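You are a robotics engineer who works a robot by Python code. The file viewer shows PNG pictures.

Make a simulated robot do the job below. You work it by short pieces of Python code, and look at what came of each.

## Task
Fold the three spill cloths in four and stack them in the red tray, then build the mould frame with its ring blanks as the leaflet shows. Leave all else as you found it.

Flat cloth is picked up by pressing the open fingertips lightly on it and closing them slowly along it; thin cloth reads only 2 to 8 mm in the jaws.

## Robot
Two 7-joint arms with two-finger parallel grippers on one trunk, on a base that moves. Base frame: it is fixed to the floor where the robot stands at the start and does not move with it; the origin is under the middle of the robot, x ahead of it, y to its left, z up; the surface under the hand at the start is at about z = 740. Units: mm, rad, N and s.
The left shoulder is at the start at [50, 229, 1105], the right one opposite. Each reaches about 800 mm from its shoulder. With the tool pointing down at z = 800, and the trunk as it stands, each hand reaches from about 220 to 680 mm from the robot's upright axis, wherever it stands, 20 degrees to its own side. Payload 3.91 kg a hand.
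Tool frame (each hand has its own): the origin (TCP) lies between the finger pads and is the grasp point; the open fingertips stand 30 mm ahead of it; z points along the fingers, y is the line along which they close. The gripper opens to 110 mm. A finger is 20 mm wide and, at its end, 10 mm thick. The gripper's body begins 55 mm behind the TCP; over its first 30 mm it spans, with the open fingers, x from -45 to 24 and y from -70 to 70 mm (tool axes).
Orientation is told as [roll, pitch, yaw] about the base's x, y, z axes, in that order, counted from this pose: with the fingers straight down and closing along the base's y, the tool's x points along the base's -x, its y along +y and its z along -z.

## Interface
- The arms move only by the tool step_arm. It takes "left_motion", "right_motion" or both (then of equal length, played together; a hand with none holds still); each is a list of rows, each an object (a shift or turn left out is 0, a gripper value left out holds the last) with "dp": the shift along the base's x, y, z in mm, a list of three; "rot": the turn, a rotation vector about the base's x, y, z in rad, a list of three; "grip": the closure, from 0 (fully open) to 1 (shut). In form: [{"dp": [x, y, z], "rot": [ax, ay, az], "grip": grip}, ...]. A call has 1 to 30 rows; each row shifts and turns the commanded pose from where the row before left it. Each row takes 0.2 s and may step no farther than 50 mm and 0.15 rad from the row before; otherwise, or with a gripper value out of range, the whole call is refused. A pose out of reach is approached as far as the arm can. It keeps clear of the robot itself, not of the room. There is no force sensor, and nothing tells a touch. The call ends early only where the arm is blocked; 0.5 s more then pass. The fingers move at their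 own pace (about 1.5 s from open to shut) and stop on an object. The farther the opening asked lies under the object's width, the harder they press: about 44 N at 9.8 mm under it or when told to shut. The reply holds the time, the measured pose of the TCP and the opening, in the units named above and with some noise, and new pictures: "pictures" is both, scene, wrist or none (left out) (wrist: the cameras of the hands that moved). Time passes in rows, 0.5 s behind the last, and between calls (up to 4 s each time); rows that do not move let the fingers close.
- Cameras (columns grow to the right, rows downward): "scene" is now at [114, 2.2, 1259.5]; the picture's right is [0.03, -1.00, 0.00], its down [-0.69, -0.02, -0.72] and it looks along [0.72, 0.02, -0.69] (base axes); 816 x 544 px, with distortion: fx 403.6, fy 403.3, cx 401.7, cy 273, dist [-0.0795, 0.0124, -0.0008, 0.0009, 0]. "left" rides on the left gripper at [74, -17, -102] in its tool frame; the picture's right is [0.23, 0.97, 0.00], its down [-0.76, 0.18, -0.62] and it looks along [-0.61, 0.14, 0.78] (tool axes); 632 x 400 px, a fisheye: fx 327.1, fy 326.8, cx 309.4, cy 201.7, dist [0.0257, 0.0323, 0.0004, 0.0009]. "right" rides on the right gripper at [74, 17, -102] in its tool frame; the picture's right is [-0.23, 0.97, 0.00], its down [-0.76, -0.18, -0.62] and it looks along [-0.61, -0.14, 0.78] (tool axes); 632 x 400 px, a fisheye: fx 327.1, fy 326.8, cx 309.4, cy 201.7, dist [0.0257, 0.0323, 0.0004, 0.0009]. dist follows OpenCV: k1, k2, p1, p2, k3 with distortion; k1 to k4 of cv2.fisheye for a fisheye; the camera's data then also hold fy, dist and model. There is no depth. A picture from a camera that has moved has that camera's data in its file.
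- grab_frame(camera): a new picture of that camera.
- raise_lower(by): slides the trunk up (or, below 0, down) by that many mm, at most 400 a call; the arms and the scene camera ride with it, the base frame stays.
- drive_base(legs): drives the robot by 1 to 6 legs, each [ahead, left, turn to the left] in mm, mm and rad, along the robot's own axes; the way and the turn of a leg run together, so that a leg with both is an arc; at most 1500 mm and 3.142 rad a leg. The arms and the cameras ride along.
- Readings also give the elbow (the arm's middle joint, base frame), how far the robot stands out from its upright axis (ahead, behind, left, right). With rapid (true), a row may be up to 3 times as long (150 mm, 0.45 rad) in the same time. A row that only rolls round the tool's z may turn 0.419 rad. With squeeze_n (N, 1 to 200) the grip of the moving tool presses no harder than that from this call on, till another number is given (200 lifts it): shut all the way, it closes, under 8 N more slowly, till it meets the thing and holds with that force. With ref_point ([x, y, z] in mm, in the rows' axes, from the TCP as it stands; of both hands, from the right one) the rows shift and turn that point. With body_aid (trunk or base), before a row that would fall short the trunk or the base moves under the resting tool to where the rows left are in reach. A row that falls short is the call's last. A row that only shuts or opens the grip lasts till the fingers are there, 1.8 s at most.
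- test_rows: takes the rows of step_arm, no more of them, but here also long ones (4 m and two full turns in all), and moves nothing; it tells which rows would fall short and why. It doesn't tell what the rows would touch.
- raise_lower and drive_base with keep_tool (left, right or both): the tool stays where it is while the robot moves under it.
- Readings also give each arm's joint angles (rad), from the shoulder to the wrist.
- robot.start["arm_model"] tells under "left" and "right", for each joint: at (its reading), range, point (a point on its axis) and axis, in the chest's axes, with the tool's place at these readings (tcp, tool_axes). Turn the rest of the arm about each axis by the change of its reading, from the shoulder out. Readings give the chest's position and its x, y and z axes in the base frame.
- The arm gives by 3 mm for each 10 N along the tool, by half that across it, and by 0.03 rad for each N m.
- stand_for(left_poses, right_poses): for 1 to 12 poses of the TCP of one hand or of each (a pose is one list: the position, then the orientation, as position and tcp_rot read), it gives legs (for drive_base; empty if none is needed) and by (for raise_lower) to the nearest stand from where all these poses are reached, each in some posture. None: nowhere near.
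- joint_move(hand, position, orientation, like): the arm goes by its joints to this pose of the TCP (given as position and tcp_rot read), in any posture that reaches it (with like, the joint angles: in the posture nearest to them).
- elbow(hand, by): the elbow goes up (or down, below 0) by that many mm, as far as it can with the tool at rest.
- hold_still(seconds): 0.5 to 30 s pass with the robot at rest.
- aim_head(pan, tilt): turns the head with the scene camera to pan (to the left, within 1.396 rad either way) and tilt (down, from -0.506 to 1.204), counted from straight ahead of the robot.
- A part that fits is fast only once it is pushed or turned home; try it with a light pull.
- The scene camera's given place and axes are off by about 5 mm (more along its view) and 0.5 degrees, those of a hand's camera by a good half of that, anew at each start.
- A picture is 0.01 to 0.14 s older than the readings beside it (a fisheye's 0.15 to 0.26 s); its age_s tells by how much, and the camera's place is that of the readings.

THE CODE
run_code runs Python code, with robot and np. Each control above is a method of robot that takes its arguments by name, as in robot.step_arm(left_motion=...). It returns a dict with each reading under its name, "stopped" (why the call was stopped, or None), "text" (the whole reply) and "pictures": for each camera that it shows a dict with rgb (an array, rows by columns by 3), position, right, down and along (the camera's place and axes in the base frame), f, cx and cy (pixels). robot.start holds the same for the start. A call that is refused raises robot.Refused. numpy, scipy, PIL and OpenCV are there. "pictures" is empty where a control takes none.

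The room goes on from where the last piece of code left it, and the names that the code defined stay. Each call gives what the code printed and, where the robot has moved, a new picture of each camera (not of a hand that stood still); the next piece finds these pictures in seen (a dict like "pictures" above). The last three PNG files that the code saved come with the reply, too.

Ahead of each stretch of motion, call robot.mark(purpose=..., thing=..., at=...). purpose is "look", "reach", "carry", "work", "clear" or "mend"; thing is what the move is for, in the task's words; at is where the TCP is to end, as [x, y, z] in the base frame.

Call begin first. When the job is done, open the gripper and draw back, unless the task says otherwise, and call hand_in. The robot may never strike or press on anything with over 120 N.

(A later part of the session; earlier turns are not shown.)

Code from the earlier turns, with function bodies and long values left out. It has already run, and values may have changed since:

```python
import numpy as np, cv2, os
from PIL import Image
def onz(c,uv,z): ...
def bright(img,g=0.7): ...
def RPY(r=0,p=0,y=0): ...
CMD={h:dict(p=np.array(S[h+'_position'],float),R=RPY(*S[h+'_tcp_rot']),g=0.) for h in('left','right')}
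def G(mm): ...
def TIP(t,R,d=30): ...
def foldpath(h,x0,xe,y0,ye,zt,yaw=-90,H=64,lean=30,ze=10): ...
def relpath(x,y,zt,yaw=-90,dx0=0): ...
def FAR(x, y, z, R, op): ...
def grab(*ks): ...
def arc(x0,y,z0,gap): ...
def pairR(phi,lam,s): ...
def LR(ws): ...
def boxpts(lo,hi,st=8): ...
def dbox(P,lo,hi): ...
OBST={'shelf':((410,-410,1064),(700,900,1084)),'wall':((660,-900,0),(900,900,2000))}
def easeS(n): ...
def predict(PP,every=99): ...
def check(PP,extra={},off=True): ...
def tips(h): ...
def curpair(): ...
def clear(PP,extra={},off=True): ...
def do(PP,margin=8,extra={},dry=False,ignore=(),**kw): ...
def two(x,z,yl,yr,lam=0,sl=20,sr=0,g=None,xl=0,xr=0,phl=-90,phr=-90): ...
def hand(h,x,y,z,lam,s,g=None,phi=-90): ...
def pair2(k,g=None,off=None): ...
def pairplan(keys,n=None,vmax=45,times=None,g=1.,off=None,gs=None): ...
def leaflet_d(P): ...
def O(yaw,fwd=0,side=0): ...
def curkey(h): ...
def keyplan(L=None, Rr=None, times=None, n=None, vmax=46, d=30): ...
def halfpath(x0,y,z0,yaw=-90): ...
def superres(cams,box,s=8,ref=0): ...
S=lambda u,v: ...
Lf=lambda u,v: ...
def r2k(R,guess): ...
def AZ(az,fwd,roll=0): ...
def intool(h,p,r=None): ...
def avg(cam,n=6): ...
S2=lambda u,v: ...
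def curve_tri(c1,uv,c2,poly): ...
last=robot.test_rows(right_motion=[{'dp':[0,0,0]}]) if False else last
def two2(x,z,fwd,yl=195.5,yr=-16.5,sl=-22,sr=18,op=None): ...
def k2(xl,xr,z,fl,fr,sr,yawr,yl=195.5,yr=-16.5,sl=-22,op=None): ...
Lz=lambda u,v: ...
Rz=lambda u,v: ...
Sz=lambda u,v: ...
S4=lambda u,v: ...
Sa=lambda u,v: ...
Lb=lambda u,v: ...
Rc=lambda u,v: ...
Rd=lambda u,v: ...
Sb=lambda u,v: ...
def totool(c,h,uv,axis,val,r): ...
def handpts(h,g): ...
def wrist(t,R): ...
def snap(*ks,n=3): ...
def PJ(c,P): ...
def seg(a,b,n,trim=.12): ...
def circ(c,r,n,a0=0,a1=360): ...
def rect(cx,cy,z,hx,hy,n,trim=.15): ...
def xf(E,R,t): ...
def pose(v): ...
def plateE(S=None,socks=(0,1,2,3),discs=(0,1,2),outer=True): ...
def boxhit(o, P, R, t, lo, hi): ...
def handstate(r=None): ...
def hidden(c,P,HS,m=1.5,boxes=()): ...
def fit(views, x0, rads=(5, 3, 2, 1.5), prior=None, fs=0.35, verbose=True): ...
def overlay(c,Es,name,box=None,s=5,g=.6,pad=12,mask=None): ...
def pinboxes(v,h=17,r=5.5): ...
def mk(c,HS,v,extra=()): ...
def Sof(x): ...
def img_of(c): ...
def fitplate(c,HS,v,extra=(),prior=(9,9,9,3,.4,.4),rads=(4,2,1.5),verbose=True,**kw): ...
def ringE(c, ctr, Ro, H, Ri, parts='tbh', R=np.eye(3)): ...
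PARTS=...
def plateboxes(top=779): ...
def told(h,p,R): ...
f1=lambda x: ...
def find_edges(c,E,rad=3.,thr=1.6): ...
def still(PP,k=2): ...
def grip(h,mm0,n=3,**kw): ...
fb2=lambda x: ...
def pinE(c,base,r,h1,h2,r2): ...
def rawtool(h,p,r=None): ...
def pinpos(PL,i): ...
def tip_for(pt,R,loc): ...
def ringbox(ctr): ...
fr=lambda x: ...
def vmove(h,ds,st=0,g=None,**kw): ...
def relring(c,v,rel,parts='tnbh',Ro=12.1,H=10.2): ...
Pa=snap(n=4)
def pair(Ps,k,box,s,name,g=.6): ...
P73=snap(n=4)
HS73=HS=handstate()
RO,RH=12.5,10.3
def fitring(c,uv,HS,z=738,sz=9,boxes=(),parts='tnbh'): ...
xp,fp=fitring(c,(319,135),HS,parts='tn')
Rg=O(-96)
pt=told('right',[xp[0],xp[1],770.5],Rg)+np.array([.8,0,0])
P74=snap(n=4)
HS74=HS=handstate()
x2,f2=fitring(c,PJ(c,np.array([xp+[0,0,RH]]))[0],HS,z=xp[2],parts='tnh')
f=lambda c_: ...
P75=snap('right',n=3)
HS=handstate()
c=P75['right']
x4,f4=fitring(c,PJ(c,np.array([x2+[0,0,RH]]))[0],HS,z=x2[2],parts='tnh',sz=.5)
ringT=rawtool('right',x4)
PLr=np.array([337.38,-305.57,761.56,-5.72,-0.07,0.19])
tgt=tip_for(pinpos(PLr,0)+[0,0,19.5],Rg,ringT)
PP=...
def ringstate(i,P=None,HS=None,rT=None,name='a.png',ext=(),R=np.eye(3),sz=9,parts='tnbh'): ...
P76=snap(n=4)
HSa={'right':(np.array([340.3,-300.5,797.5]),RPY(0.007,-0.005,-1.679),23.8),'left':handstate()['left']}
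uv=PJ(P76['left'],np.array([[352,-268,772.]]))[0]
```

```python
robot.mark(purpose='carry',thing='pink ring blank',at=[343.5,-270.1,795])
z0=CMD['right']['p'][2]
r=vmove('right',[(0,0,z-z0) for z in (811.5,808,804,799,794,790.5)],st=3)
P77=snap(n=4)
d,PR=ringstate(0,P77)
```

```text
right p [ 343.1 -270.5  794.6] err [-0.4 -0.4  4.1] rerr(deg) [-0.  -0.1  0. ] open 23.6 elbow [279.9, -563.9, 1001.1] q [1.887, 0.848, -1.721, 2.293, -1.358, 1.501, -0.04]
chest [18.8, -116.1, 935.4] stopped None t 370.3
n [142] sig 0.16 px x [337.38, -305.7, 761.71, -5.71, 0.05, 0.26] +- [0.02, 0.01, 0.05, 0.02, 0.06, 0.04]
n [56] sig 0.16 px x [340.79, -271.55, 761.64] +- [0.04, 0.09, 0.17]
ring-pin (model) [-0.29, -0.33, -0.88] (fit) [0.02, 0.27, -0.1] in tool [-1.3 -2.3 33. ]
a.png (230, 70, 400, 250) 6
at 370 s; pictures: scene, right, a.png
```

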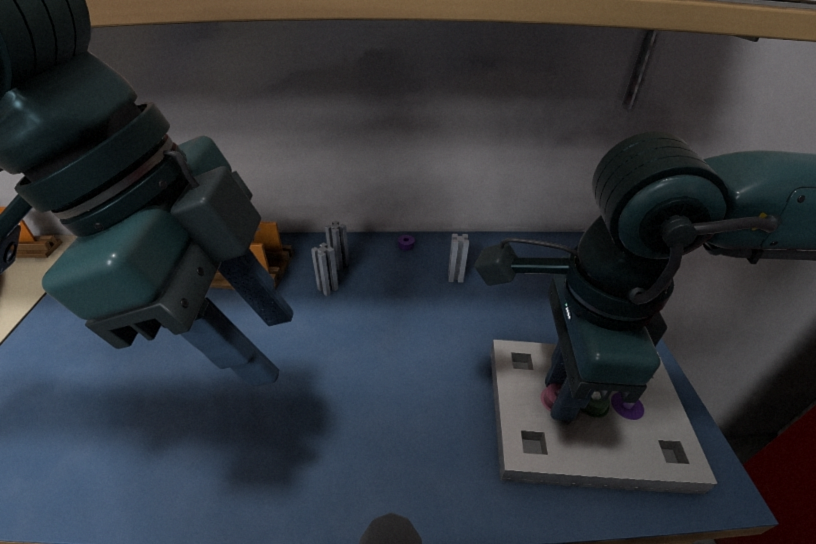

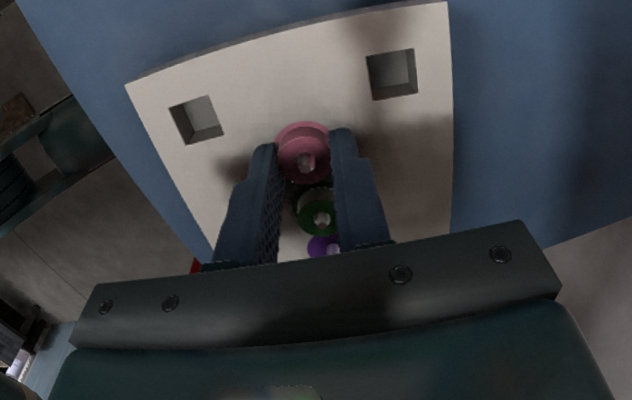

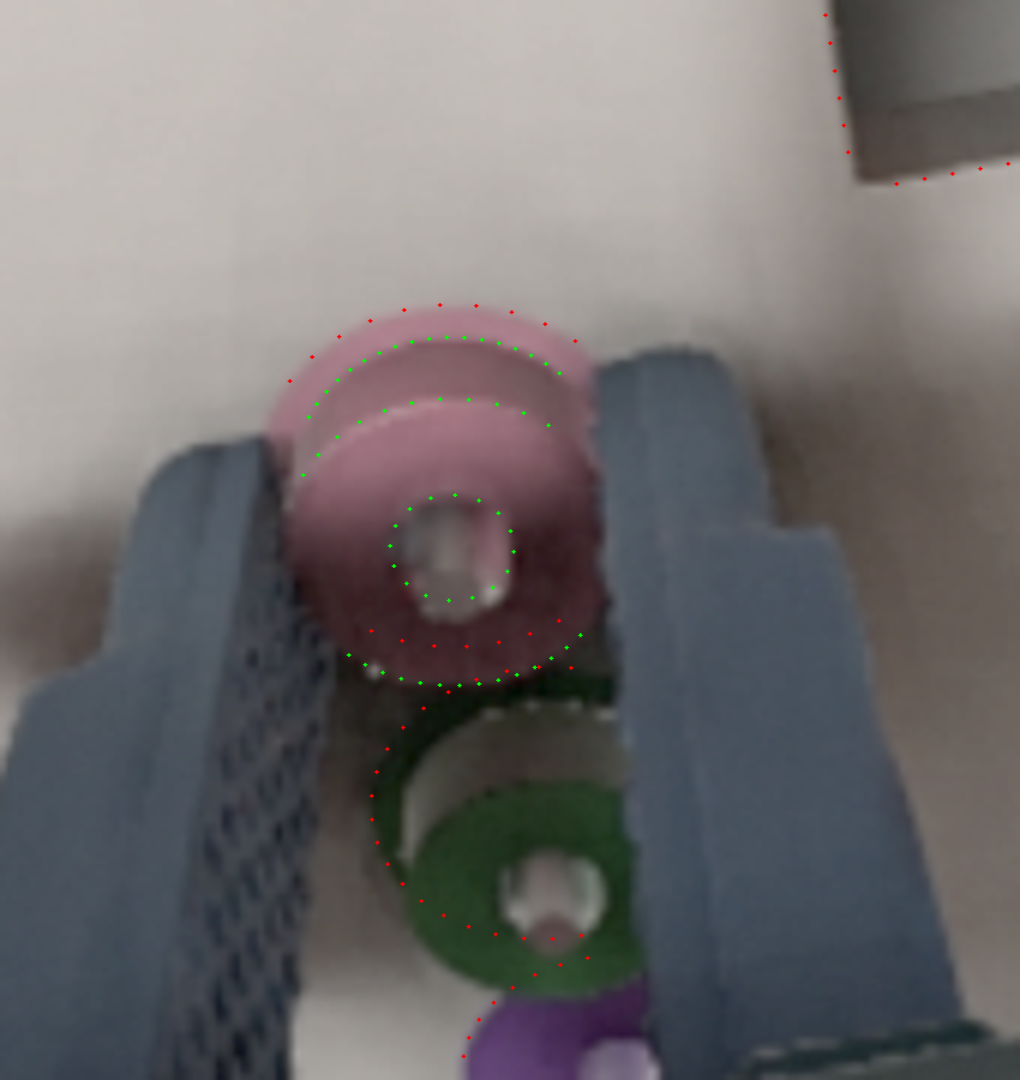

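```python
robot.mark(purpose='clear',thing='pink ring blank',at=[343.5,-270.1,815])
z0=CMD['right']['p'][2]
r=vmove('right',[(0,0,795-z0)],quiet=True)
r=vmove('right',[(0,0,0)],g=G(35))
PARTS['postA']=((506,-43,738),(541,0,803)); PARTS['postB']=((560,-52,738),(597,-11,803)); PARTS['postC']=((531,-204,738),(561,-170,803))
OBST['wall']=((650,-900,0),(900,900,2000))
Rq=AZ(8,19); kq=r2k(Rq,0); print(kq)
pq=told('right',[622.8,-131,0],Rq); print(pq)
PP=keyplan(Rr=[(343.5,-270,785,-96,0,0,38),(385,-235,790,-82,5,0,38),(455,-160,785,-50,12,0,38),(540,-128,775,-15,17,1,38),(pq[0]-8,pq[1]-1,762,*kq,40)],times=[1.4,3.2,7,11,14.5],n=18)
predict(PP)
do(still(PP,2),extra=PARTS,dry=True)
```

```text
right p [ 343.1 -270.5  794.6] err [-0.4 -0.4 -0.4] rerr(deg) [-0.1 -0.1  0. ] open 34.6 elbow [279.9, -563.9, 1001.1] q [1.887, 0.846, -1.719, 2.293, -1.356, 1.503, -0.04]
chest [19.2, -116.1, 935.3] stopped None t 371.4
(np.float64(7.569344972218464), np.float64(18.82817728931362), np.float64(2.5969797847258387))
[ 620.2 -129.4   -0.8]
right 17 [ 602.5 -131.8  790.4] e0 elb [ 372.8 -389.1  984.4] wr [ 541.3 -140.4  970. ] shelf 28 [1.74, 0.21, -1.72, 1.27, -1.64, 1.31, -2.2]
right forearm-shelf room 14
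{'right shelf': (15, 5), 'right wall': (15, 19), 'right postB': (33, 13), 'right postC': (15, 13), 'right zmin': (757, 17), 'right forearm': (14, 10)}
20 rows: every row is in reach
NOT OK [] False
at 371 s; pictures: scene, right
```

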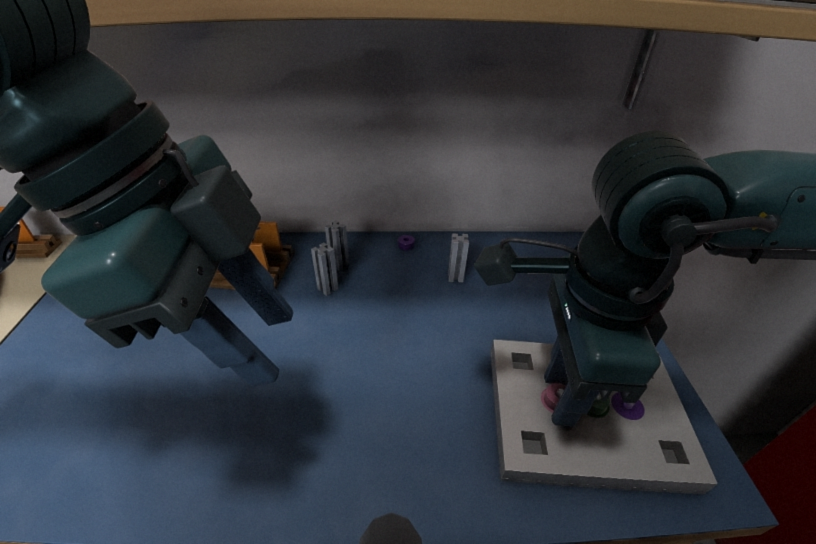

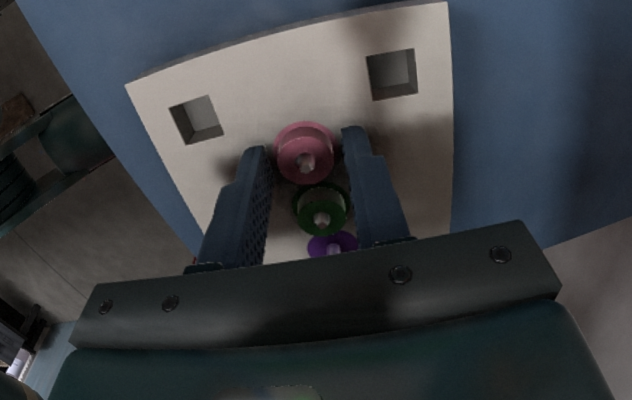

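```python
robot.mark(purpose='reach',thing='purple ring blank',at=[603,-131,790])
PP=keyplan(Rr=[(343.5,-270,785,-96,0,0,38),(385,-235,790,-82,5,0,38),(455,-160,785,-50,12,0,38),(540,-126,775,-15,17,1,38),(pq[0]-8,pq[1]-1,762,*kq,40)],times=[1.4,3.2,7,11,14.5])
do(still(PP,2),extra=PARTS)
P78=snap(n=4); HS78=HS=handstate(); c=P78['right']
xq,fq=fitring(c,PJ(c,np.array([[623,-131.5,745.5]]))[0],HS,z=735.5,parts='tnh')
overlay(c,[ringE(c,xq,RO,RH,4.6,'tnbh')],'a.png',box=(220,60,420,220),s=6,g=.5); print(intool('right',xq))
```

```text
{'right shelf': (15, 6), 'right wall': (15, 22), 'right postA': (39, 14), 'right postB': (31, 16), 'right postC': (17, 17), 'right zmin': (757, 20), 'right forearm': (14, 13)}
23 rows: every row is in reach
right p [ 602.1 -132.   790. ] err [-0.4 -0.2 -0.4] rerr(deg) [-0.1  0.1 -0.2] open 40.1 elbow [373.1, -388.9, 983.0] q [1.738, 0.209, -1.717, 1.267, -1.649, 1.318, -2.194]
chest [19.1, -116.0, 934.6] stopped None t 376.5
n [44] sig 0.41 px x [615.25, -130.57, 740.47] +- [1.21, 0.16, 1.17]
a.png (220, 60, 420, 220) 6
[ 6.   1.6 51.1]
at 377 s; pictures: scene, right, a.png
```

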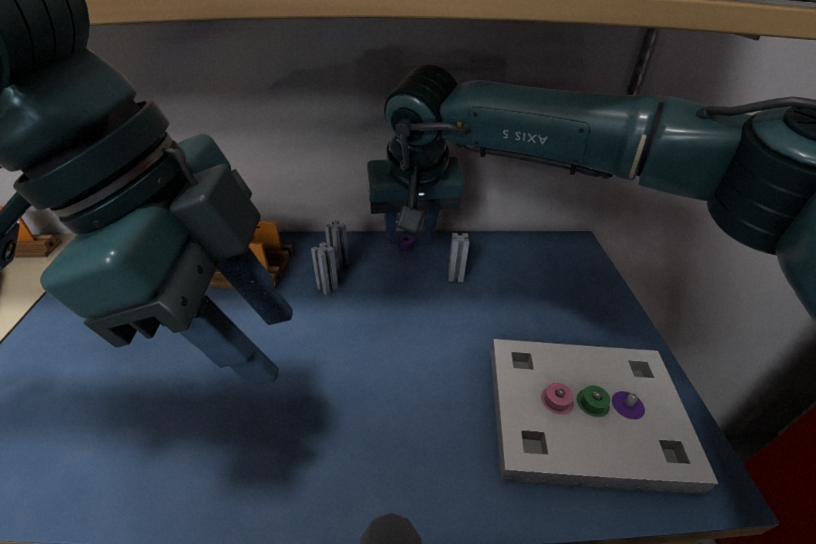

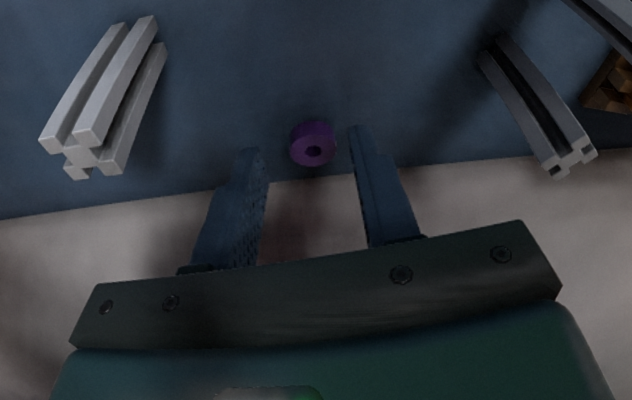

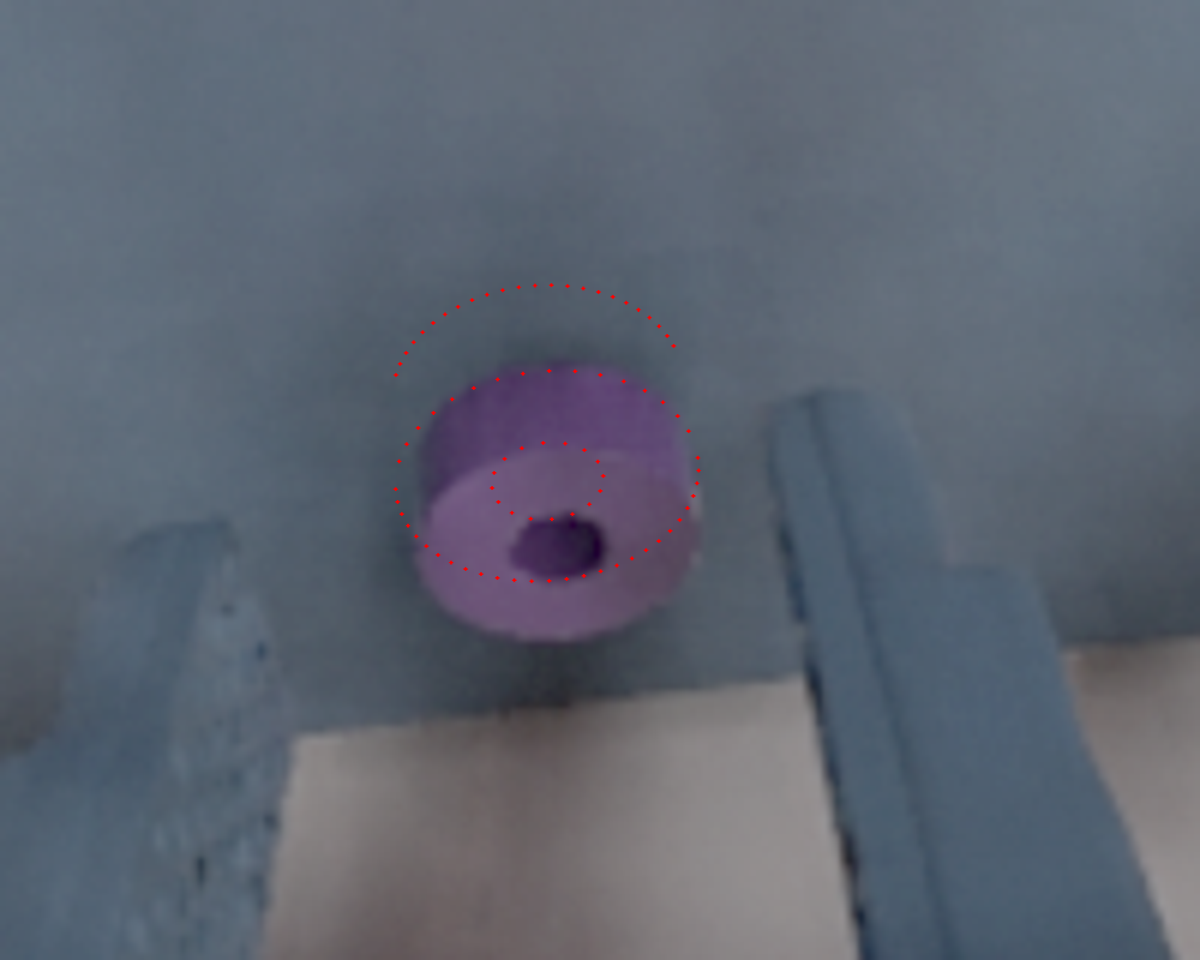

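```python
c=P78['right']; HS=HS78
xq,fq=fitring(c,(312.7,151.3),HS,z=735.5,parts='tnbh')
overlay(c,[ringE(c,xq,RO,RH,4.6,'tnbh')],'a.png',box=(220,60,420,220),s=6,g=.5); print(intool('right',xq))
for uv in ((280,181),(345,174),(450,162),(100,204)): print(onz(c,uv,xq[2]))
```

```text
n [84] sig 0.27 px x [628.57, -130.2, 735.99] +- [0.37, 0.05, 0.34]
a.png (220, 60, 420, 220) 6
[-5.   0.2 59.7]
[ 665.7 -153.4  736. ]
[ 665.6 -111.2  736. ]
[663.4 -39.5 736. ]
[ 666.6 -292.5  736. ]
at 377 s; pictures: a.png
```

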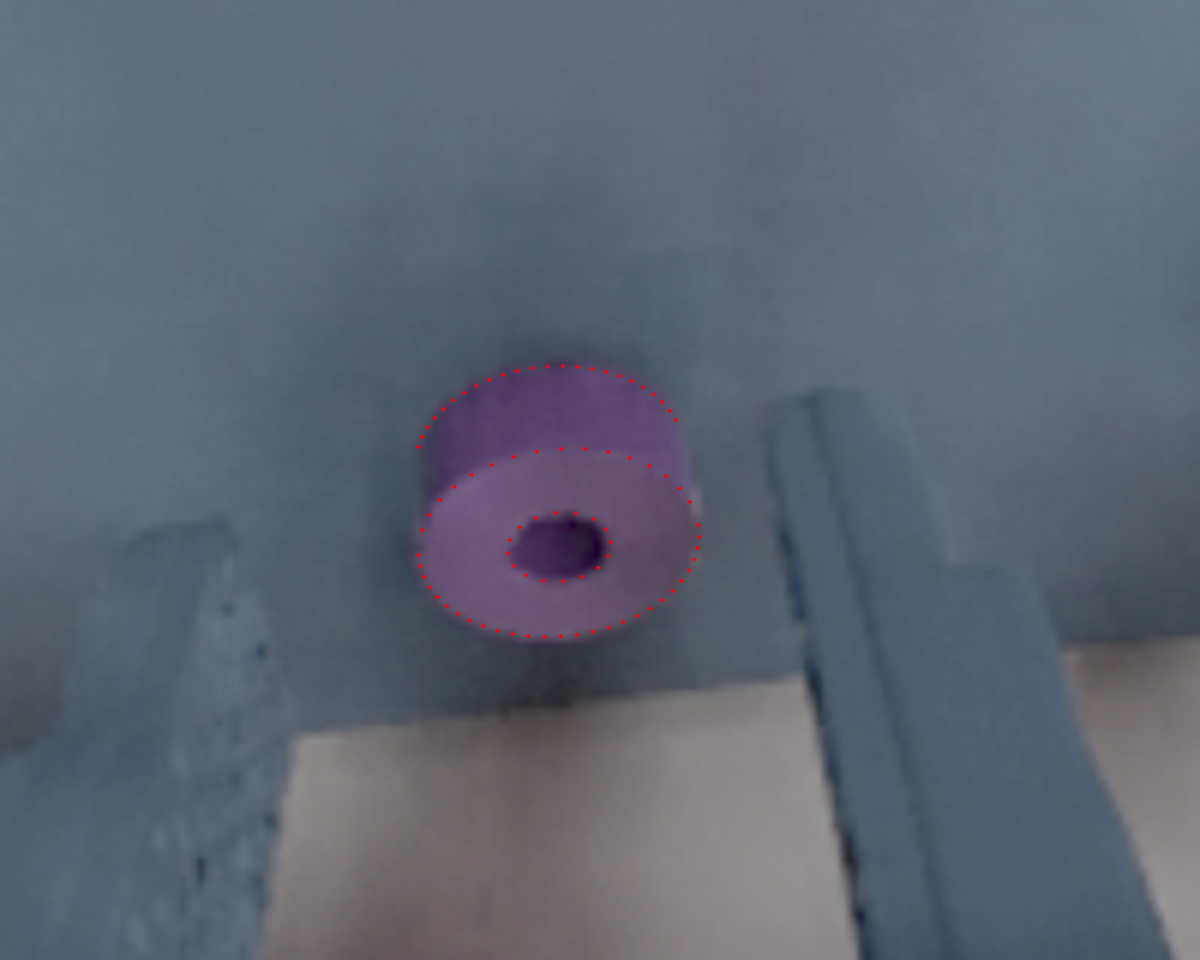

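```python
OBST['wall']=((657,-900,0),(900,900,2000))
t=told('right',[628.8,-130.1,741.6],Rq)+[.4,.2,.2]; print(t)
robot.mark(purpose='reach',thing='purple ring blank',at=TIP(t,Rq).tolist())
PP=keyplan(Rr=[(t[0]-4,t[1],752,*kq,39),(*t,*kq,37)],n=4)
do(still(PP,2),extra=PARTS,margin=6)
P79=snap('right',n=4); HS79=HS=handstate(); c=P79['right']
x2,f2=fitring(c,PJ(c,np.array([xq+[0,0,RH]]))[0],HS,z=xq[2],parts='tnbh')
print(intool('right',x2),intool('right',x2+[0,0,RH]))
overlay(c,[ringE(c,x2,RO,RH,4.6,'tnbh')],'a.png',box=(220,80,420,240),s=6,g=.5)
```

```text
[ 626.6 -128.3  741. ]
{'right wall': (7, 3), 'right postB': (21, 3), 'right postC': (28, 3), 'right zmin': (736, 3), 'right forearm': (31, 0)}
6 rows: every row is in reach
right p [ 616.6 -129.1  769.7] err [-0.3  0.6  0.3] rerr(deg) [-0.1  0.2 -0.1] open 36.6 elbow [376.8, -378.0, 969.9] q [1.695, 0.173, -1.73, 1.182, -1.663, 1.283, -2.236]
chest [19.1, -116.1, 934.7] stopped None t 377.8
n [84] sig 0.31 px x [627.43, -130.7, 737.26] +- [0.32, 0.04, 0.26]
[ 3.  -1.1 34.1] [-0.3 -1.1 24.3]
a.png (220, 80, 420, 240) 6
at 378 s; pictures: scene, right, a.png
```

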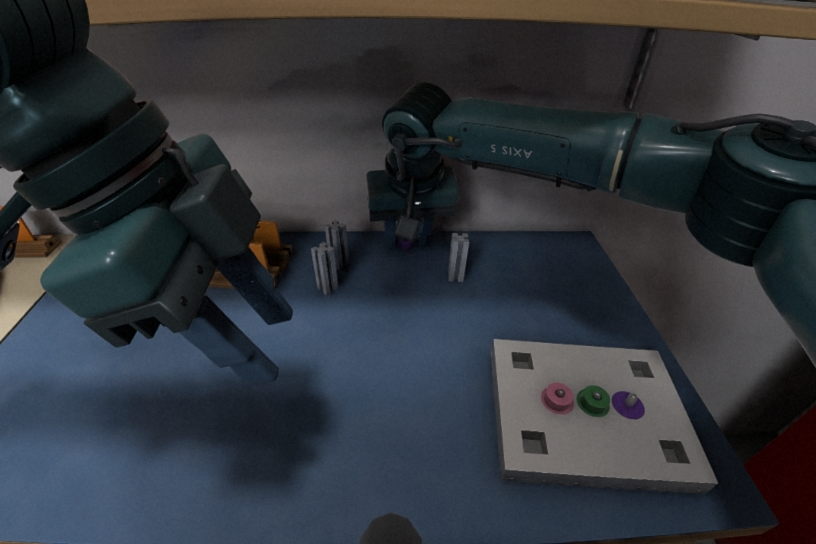

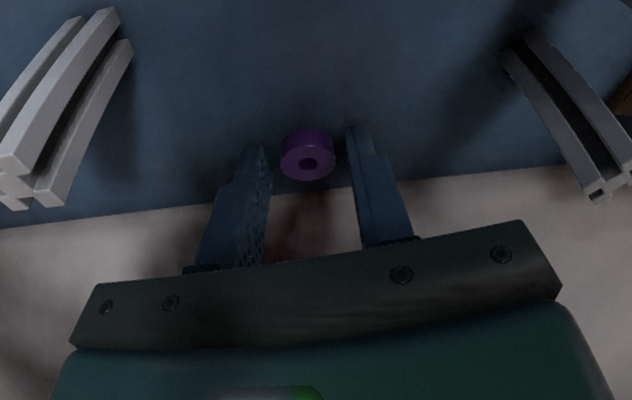

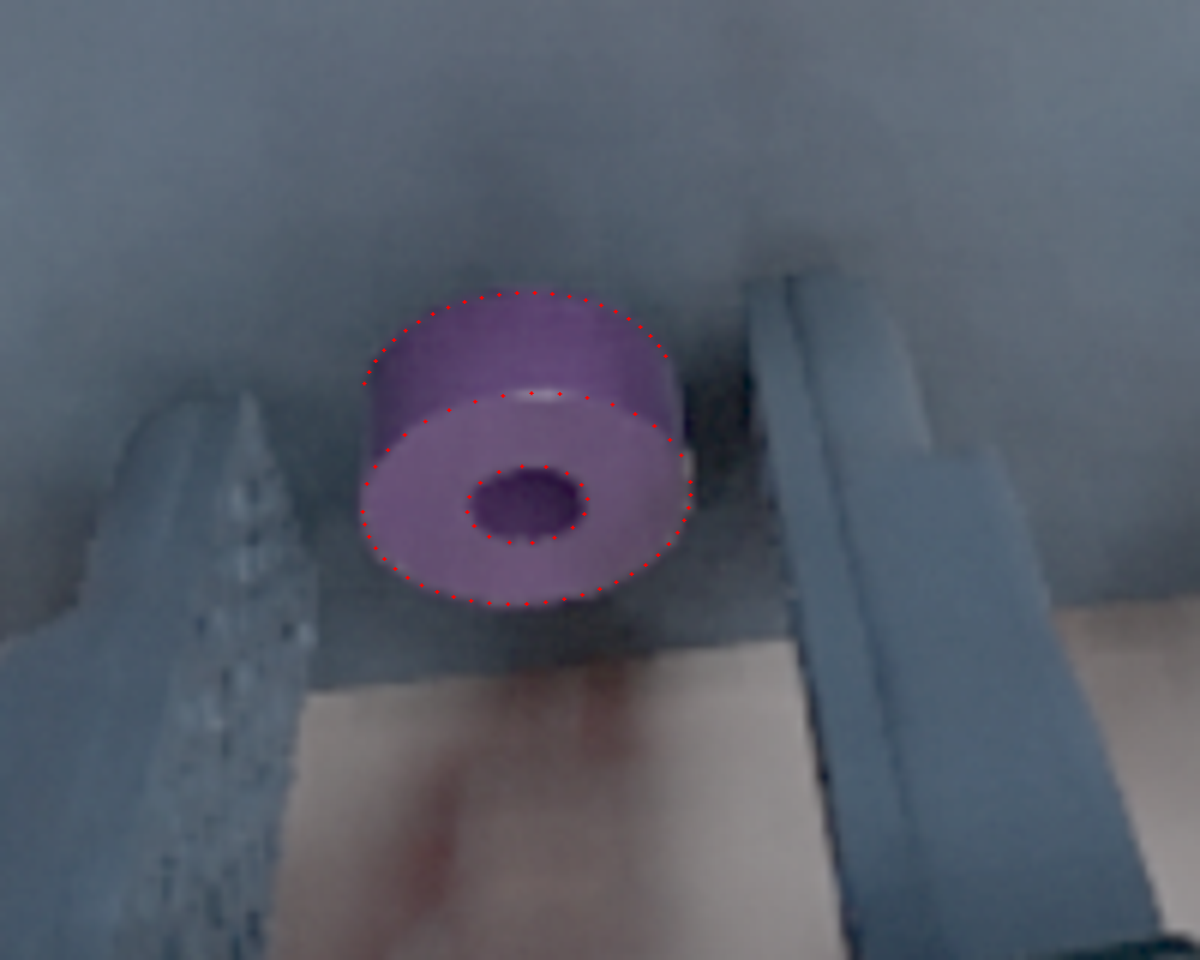

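```python
r=grip('right',35)
P80=snap('right',n=3); HS=handstate(); c=P80['right']
x4,f4=fitring(c,PJ(c,np.array([x2+[0,0,RH]]))[0],HS,z=x2[2],parts='tnbh',sz=.5)
ringT=rawtool('right',x4); print('ringT',ringT)
Rp=AZ(-88,19)
PLr=np.array([337.3,-305.7,761.7,-5.71,0,0.2])
tgt=tip_for(pinpos(PLr,2)+[0,0,19.5],Rp,ringT); print(tgt)
assert 21<last['right_opening']<26
robot.mark(purpose='carry',thing='purple ring blank',at=TIP(tgt,Rp).tolist())
K=lambda az,l=19,g=0:r2k(AZ(az,l),az)
PP=keyplan(Rr=[(615,-129,756,*K(8)),(545,-130,770,*K(-5)),(470,-170,782,*K(-35)),(395,-280,790,*K(-68)),(*tgt,*K(-88))],times=[1.2,3.6,7.4,11.6,14.4])
predict(PP)
do(still(PP,3),extra=PARTS,margin=6)
P81=snap(n=4)
d,PR=ringstate(2,P81,ext=ringbox(pinpos(PLr,0)))
```

```text
right p [ 616.2 -129.5  769.5] err [-0.7  0.2  0.1] rerr(deg) [ 0.1  0.1 -0.2] open 23.6 elbow [376.1, -379.1, 970.0] q [1.695, 0.176, -1.73, 1.189, -1.665, 1.279, -2.232]
chest [19.0, -116.0, 934.6] stopped None t 378.8
n [63] sig 0.27 px x [627.61, -131.05, 736.92] +- [0.32, 0.06, 0.27]
ringT [ 0.1 -3.2 34.4]
[ 337.  -338.1  785.4]
right 16 [ 336.7 -328.3  813.8] e0 elb [ 275.4 -559.9 1022.7] wr [ 334.6 -266.5  993.4] shelf 63 [1.99, 0.83, -1.79, 2.31, -1.35, 1.78, -0.17]
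right forearm-shelf room 7
{'right shelf': (24, 10), 'right wall': (8, 0), 'right postB': (23, 0), 'right postC': (28, 0), 'right zmin': (739, 0), 'hands': (26, 8), 'right forearm': (7, 8)}
20 rows: every row is in reach
right p [ 336.  -328.8  813.2] err [-0.7 -0.5 -0.6] rerr(deg) [ 0.1 -0.1 -0.1] open 23.6 elbow [274.0, -560.2, 1027.0] q [2.012, 0.829, -1.813, 2.318, -1.349, 1.765, -0.171]
chest [19.2, -116.0, 935.5] stopped None t 382.9
n [130] sig 0.19 px x [337.75, -306.2, 761.98, -5.79, 0.18, 0.36] +- [0.03, 0.04, 0.04, 0.03, 0.04, 0.03]
n [57] sig 0.19 px x [333.95, -339.88, 781.37] +- [0.04, 0.19, 0.17]
ring-pin (model) [-1.04, 0.08, 18.74] (fit) [-0.38, 0.19, 19.5] in tool [-0.1 -2.5 33.7]
a.png (230, 70, 400, 250) 6
at 383 s; pictures: scene, right, a.png
```

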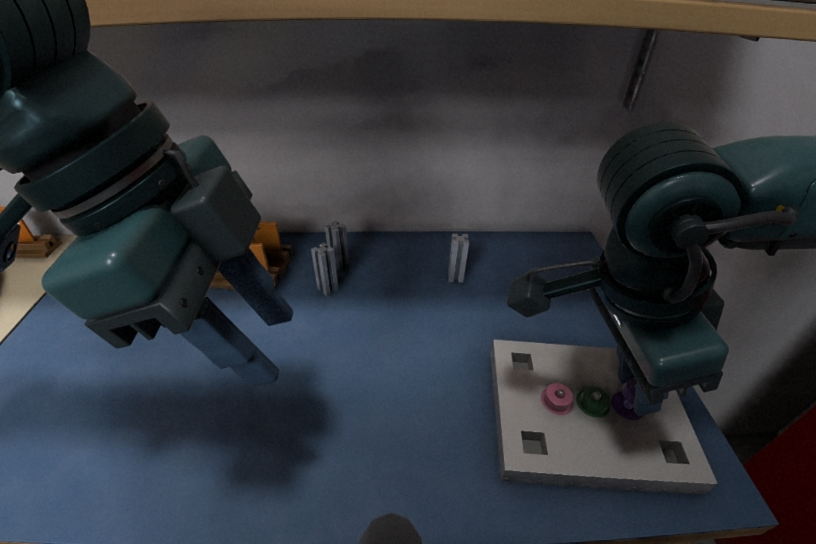

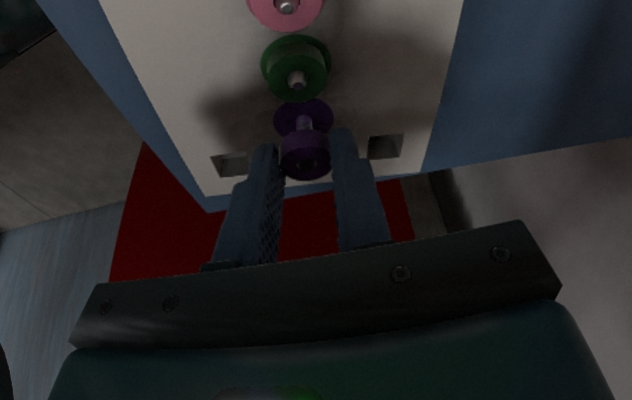

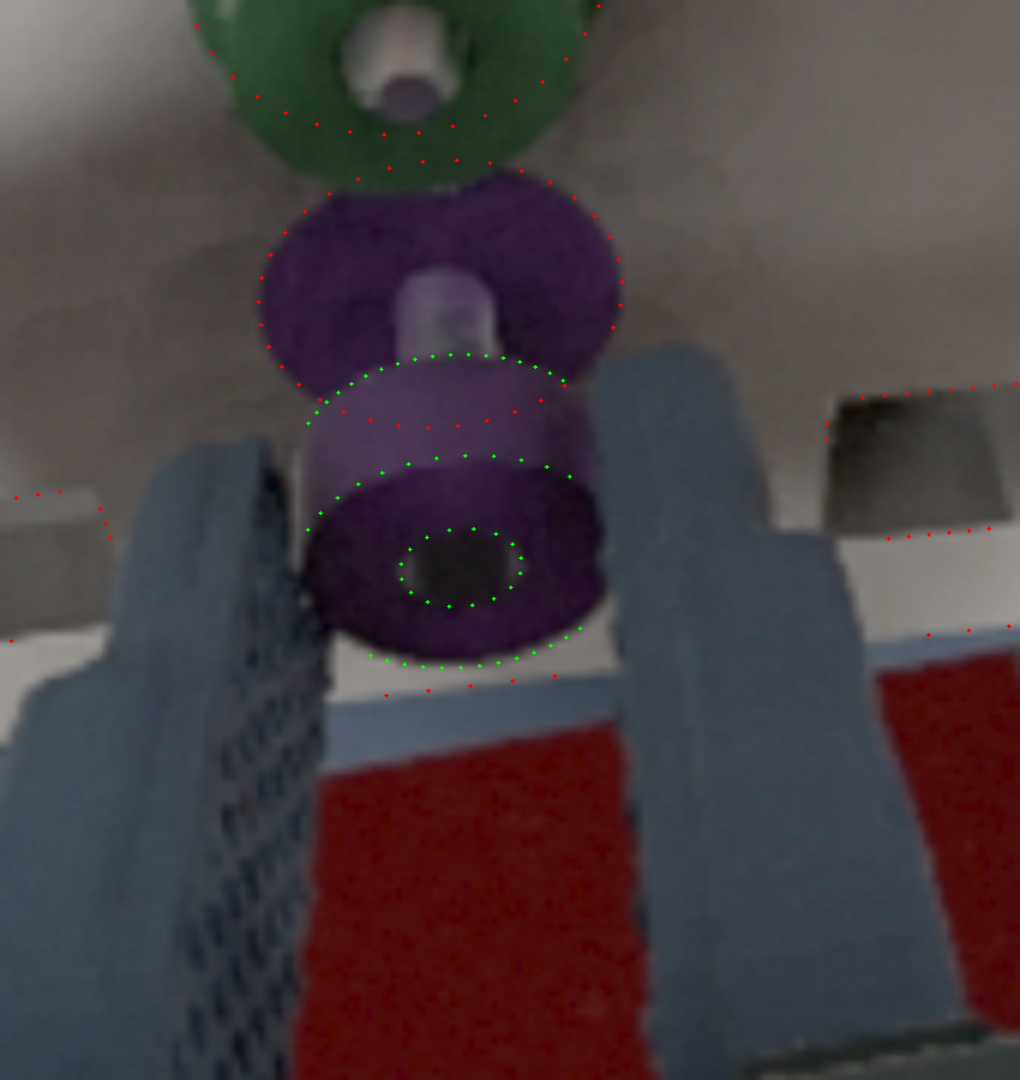

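```python
robot.mark(purpose='carry',thing='purple ring blank',at=[336.6,-328.6,794])
z0=CMD['right']['p'][2]
r=vmove('right',[(.4,0,z-z0) for z in (811,807.5,803.5,798.5,793.5,790)],st=3)
P82=snap(n=4)
d,PR=ringstate(2,P82,ext=ringbox(pinpos(PLr,0)))
```

```text
right p [ 336.7 -328.5  794.6] err [-0.4 -0.2  4.6] rerr(deg) [-0.3 -0.  -0. ] open 23.6 elbow [280.0, -558.1, 1017.9] q [1.967, 0.822, -1.84, 2.323, -1.408, 1.742, -0.155]
chest [18.7, -115.8, 935.5] stopped None t 384.8
n [107] sig 0.17 px x [337.82, -306.37, 762.01, -5.83, 0.12, 0.45] +- [0.03, 0.05, 0.02, 0.02, 0.03, 0.03]
n [48] sig 0.26 px x [334.68, -341.05, 762.17] +- [0.14, 0.54, 0.42]
ring-pin (model) [-0.42, 0.31, 0.16] (fit) [0.32, -0.82, 0.23] in tool [-1.1 -2.5 34.7]
a.png (230, 70, 400, 250) 6
at 385 s; pictures: scene, right, a.png
```

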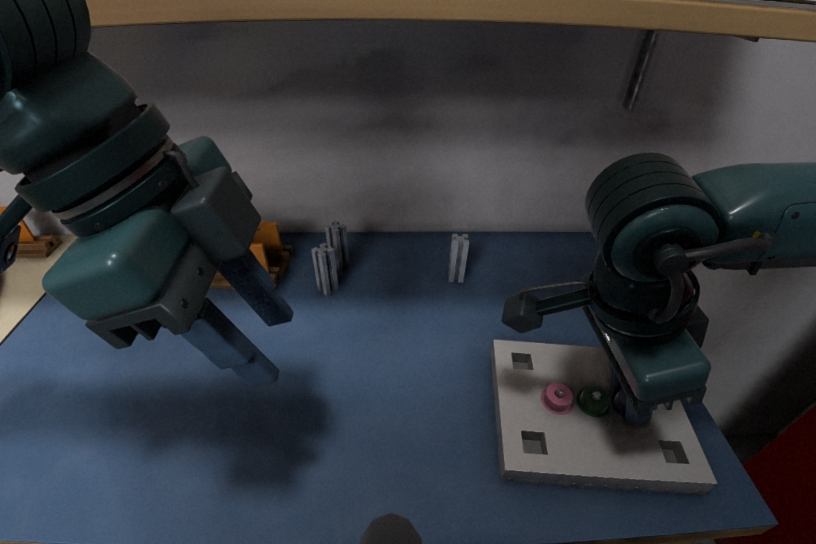

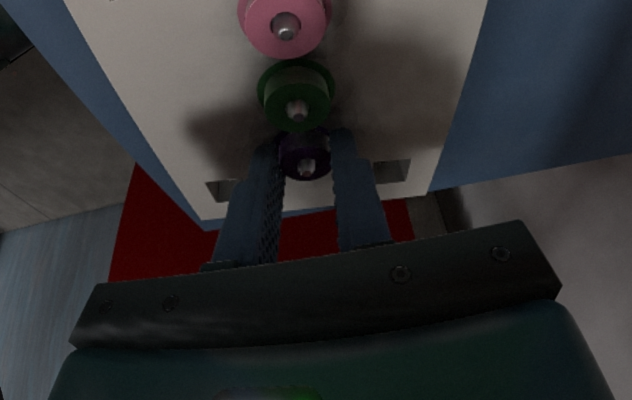

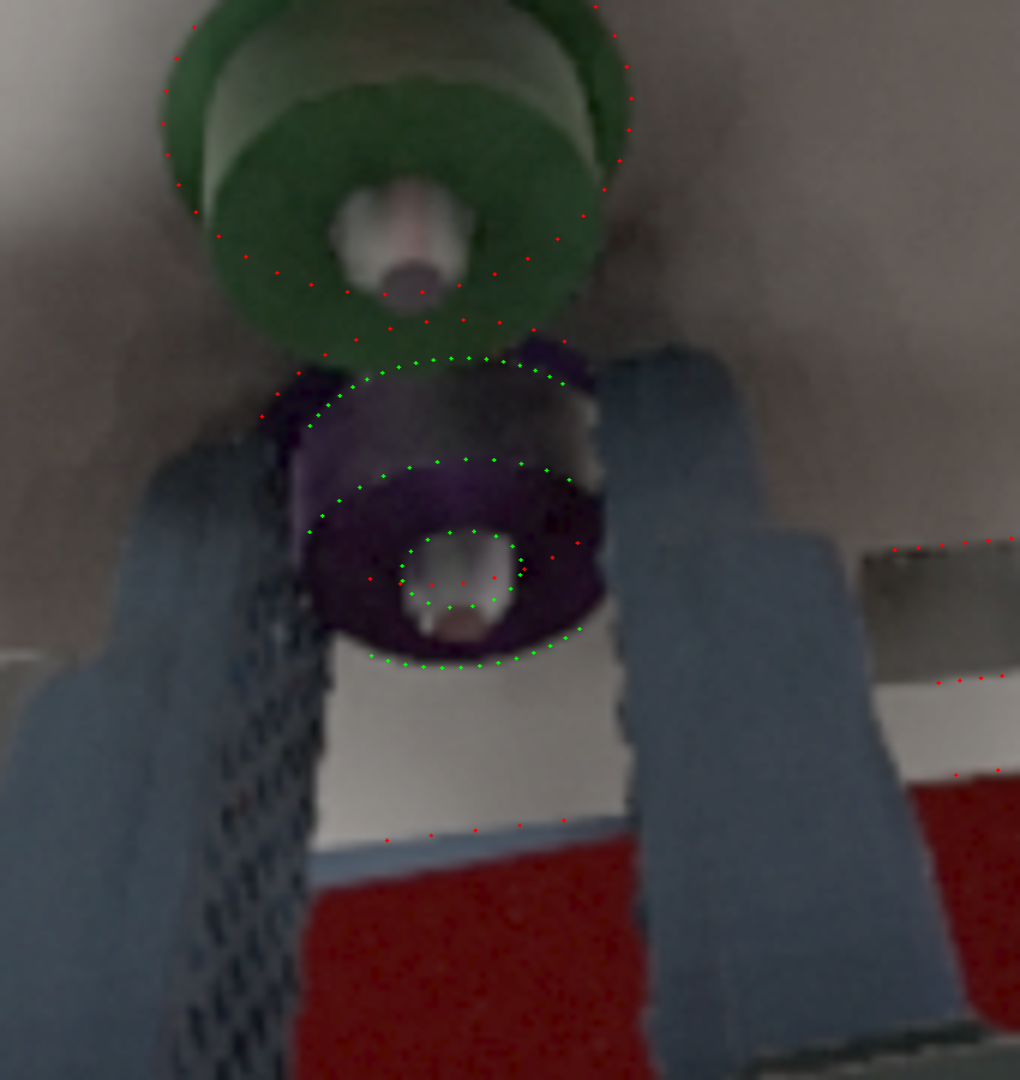

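```python
PS=dict(a=10.,g=3.,c=4.6,H=60.)
def postboxes(S=None,sh=0.):
    S=S or PS; a,g,cc,H=S['a'],S['g'],S['c'],S['H']; B=[((-cc+sh,-cc+sh,sh),(cc-sh,cc-sh,H-sh))]
    for i in(1,-1):
        for j in(1,-1): B.append(((min(i*(g+sh),i*(a-sh)),min(j*(g+sh),j*(a-sh)),sh),(max(i*(g+sh),i*(a-sh)),max(j*(g+sh),j*(a-sh)),H-sh)))
    return [(np.array(l),np.array(h)) for l,h in B]
def postoutline(S=None):
    S=S or PS; a,g,cc=S['a'],S['g'],S['c']; Q=[]
    for k in range(4):
        M=np.array([[0,-1],[1,0]]); M=np.linalg.matrix_power(M,k)
        for p in((a,-a),(a,-g),(cc,-g),(cc,g),(a,g)): Q.append(M@np.array(p))
    return np.array(Q)
def postE(S=None,parts='tvb',nv=10):
    S=S or PS; Q=postoutline(S); H=S['H']; L=[]
    for i in range(20):
        p,q=Q[i],Q[(i+1)%20]
        if 't' in parts: L.append(seg((*p,H),(*q,H),3,.28))
        if 'b' in parts and i%5 in(0,4): L.append(seg((*p,0),(*q,0),4,.25))
        if 'v' in parts and i%5 in(0,1,4): L.append(seg((*p,0),(*p,H),nv,.08))
    return np.concatenate(L)
def postmask(c,R,t,S=None):
    o=np.array(c['position'],float)
    def m(P):
        bad=np.zeros(len(P),bool)
        for lo,hi in postboxes(S,.12): bad|=boxhit(o,P,R,t,lo,hi)
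        return bad
    return m
def postbox(v,m=1.5):
    R_,t_=pose(v); return [(R_,t_,np.array([-PS['a']-m,-PS['a']-m,-m]),np.array([PS['a']+m,PS['a']+m,PS['H']+m]))]
def fitpost(c,HS,v,prior=None,rads=(4,2,1.2),boxes=(),parts='tvb',verbose=True,m=1.):
    v=np.array(v,float); prior=prior or [9,9,9,9,2,2][:len(v)]
    for rr in ((rads[:1],rads[1:]) if len(rads)>1 else (rads,)):
        pm=postmask(c,*pose(v)); E0=postE(parts=parts); vis=~pm(xf(E0,*pose(v))[:,:3]); E1=E0[vis]
        v,_=fit([(c,lambda x:xf(E1,*pose(x)),lambda P:hidden(c,P,HS,m=m,boxes=boxes))],v,prior=prior,rads=rr,verbose=verbose and rr[-1]==rads[-1])
    return v,xf(E1,*pose(v))
c=P73['right']
vB,EB=fitpost(c,HS73,(574.6,-37.4,737,-37)); vA,EA=fitpost(c,HS73,(520.5,-27.4,737,-43.5))
overlay(c,[EA,EB],'a.png',box=(90,0,370,170),s=5,g=.55)
```

```text
n [115] sig 0.70 px x [575.01, -36.31, 741.69, -37.69] +- [0.09, 0.12, 0.53, 0.49]
n [139] sig 0.69 px x [522.35, -26.94, 740.78, -43.71] +- [0.3, 0.09, 0.48, 0.4]
a.png (90, 0, 370, 170) 5
at 385 s; pictures: a.png
```

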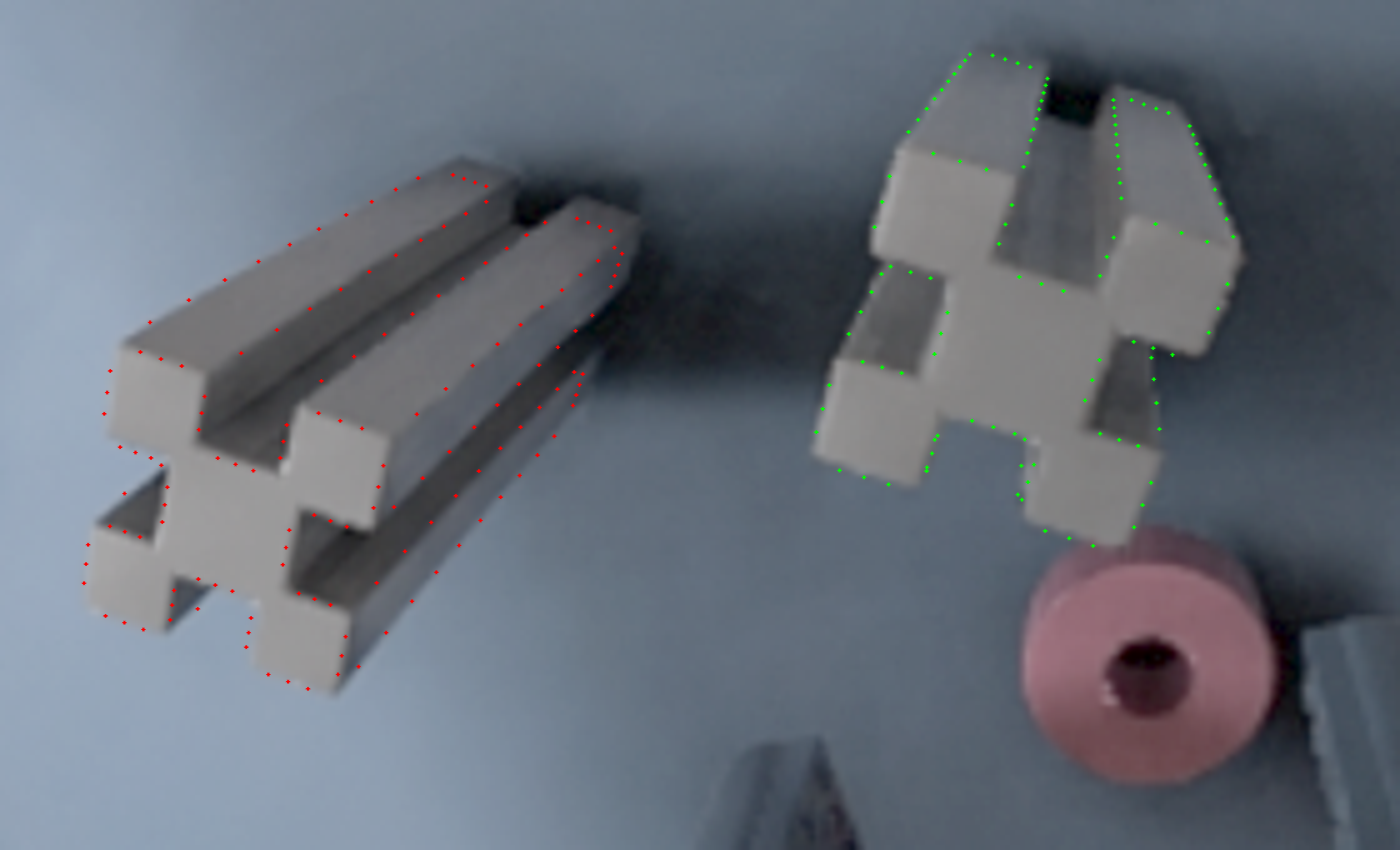

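```python
def fitshape(items,S0,free=('g','c','H'),rads=(4,2.5,1.5,1.2)):
    # items: (cam,HS,pose4)
    x=np.array([S0[k] for k in free]+[u for it in items for u in it[2]],float); nf=len(free)
    SS=lambda x:{**S0,**dict(zip(free,x[:nf]))}
    for rad in rads:
        views=[]
        for i,(c,HS,_) in enumerate(items):
            v=x[nf+4*i:nf+4*i+4]; S=SS(x); vis=~postmask(c,*pose(v),S)(xf(postE(S),*pose(v))[:,:3])
            views.append((c,(lambda x,i=i,vis=vis:xf(postE(SS(x))[vis],*pose(x[nf+4*i:nf+4*i+4]))),(lambda P,c=c,HS=HS:hidden(c,P,HS))))
        x,_=fit(views,x,rads=(rad,),verbose=rad==rads[-1])
    return SS(x),[x[nf+4*i:nf+4*i+4] for i in range(len(items))],[v[1](x) for v in views]
its=[(P73['right'],HS73,(575,-36.5,735,-37.7)),(P73['right'],HS73,(522.3,-27,735,-43.7)),(P74['right'],HS74,(575,-36.5,735,-37.7)),(P74['right'],HS74,(522.3,-27,735,-43.7))]
S1,vs,Es=fitshape(its,dict(a=10,g=3,c=4.7,H=65.5)); print(S1)
overlay(P73['right'],Es[:2],'a.png',box=(90,0,370,170),s=5,g=.55)
overlay(P74['right'],Es[2:],'b.png',box=(40,10,320,190),s=5,g=.55)
Image.fromarray(bright(P78['right']['rgb'],.7)).crop((25,5,185,190)).resize((160*6,185*6),Image.BICUBIC).save('c.png')
```

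```text
n [117, 145, 107, 146] sig 0.35 px x [3.33, 4.86, 67.35, 574.99, -36.34, 733.59, -37.87, 522.34, -26.95, 733.38, -43.68, 574.37, -35.77, 734.3, -37.76, 521.55, -26.38, 734.34, -43.66] +- [0.01, 0.02, 0.28, 0.03, 0.05, 0.37, 0.15, 0.13, 0.04, 0.4, 0.16, 0.05, 0.05, 0.34, 0.15, 0.14, 0.03, 0.35, 0.16]
{'a': 10, 'g': np.float64(3.333907706214121), 'c': np.float64(4.859188280174852), 'H': np.float64(67.34737544487619)}
a.png (90, 0, 370, 170) 5
b.png (40, 10, 320, 190) 5
at 385 s; pictures: a.png, b.png, c.png
```

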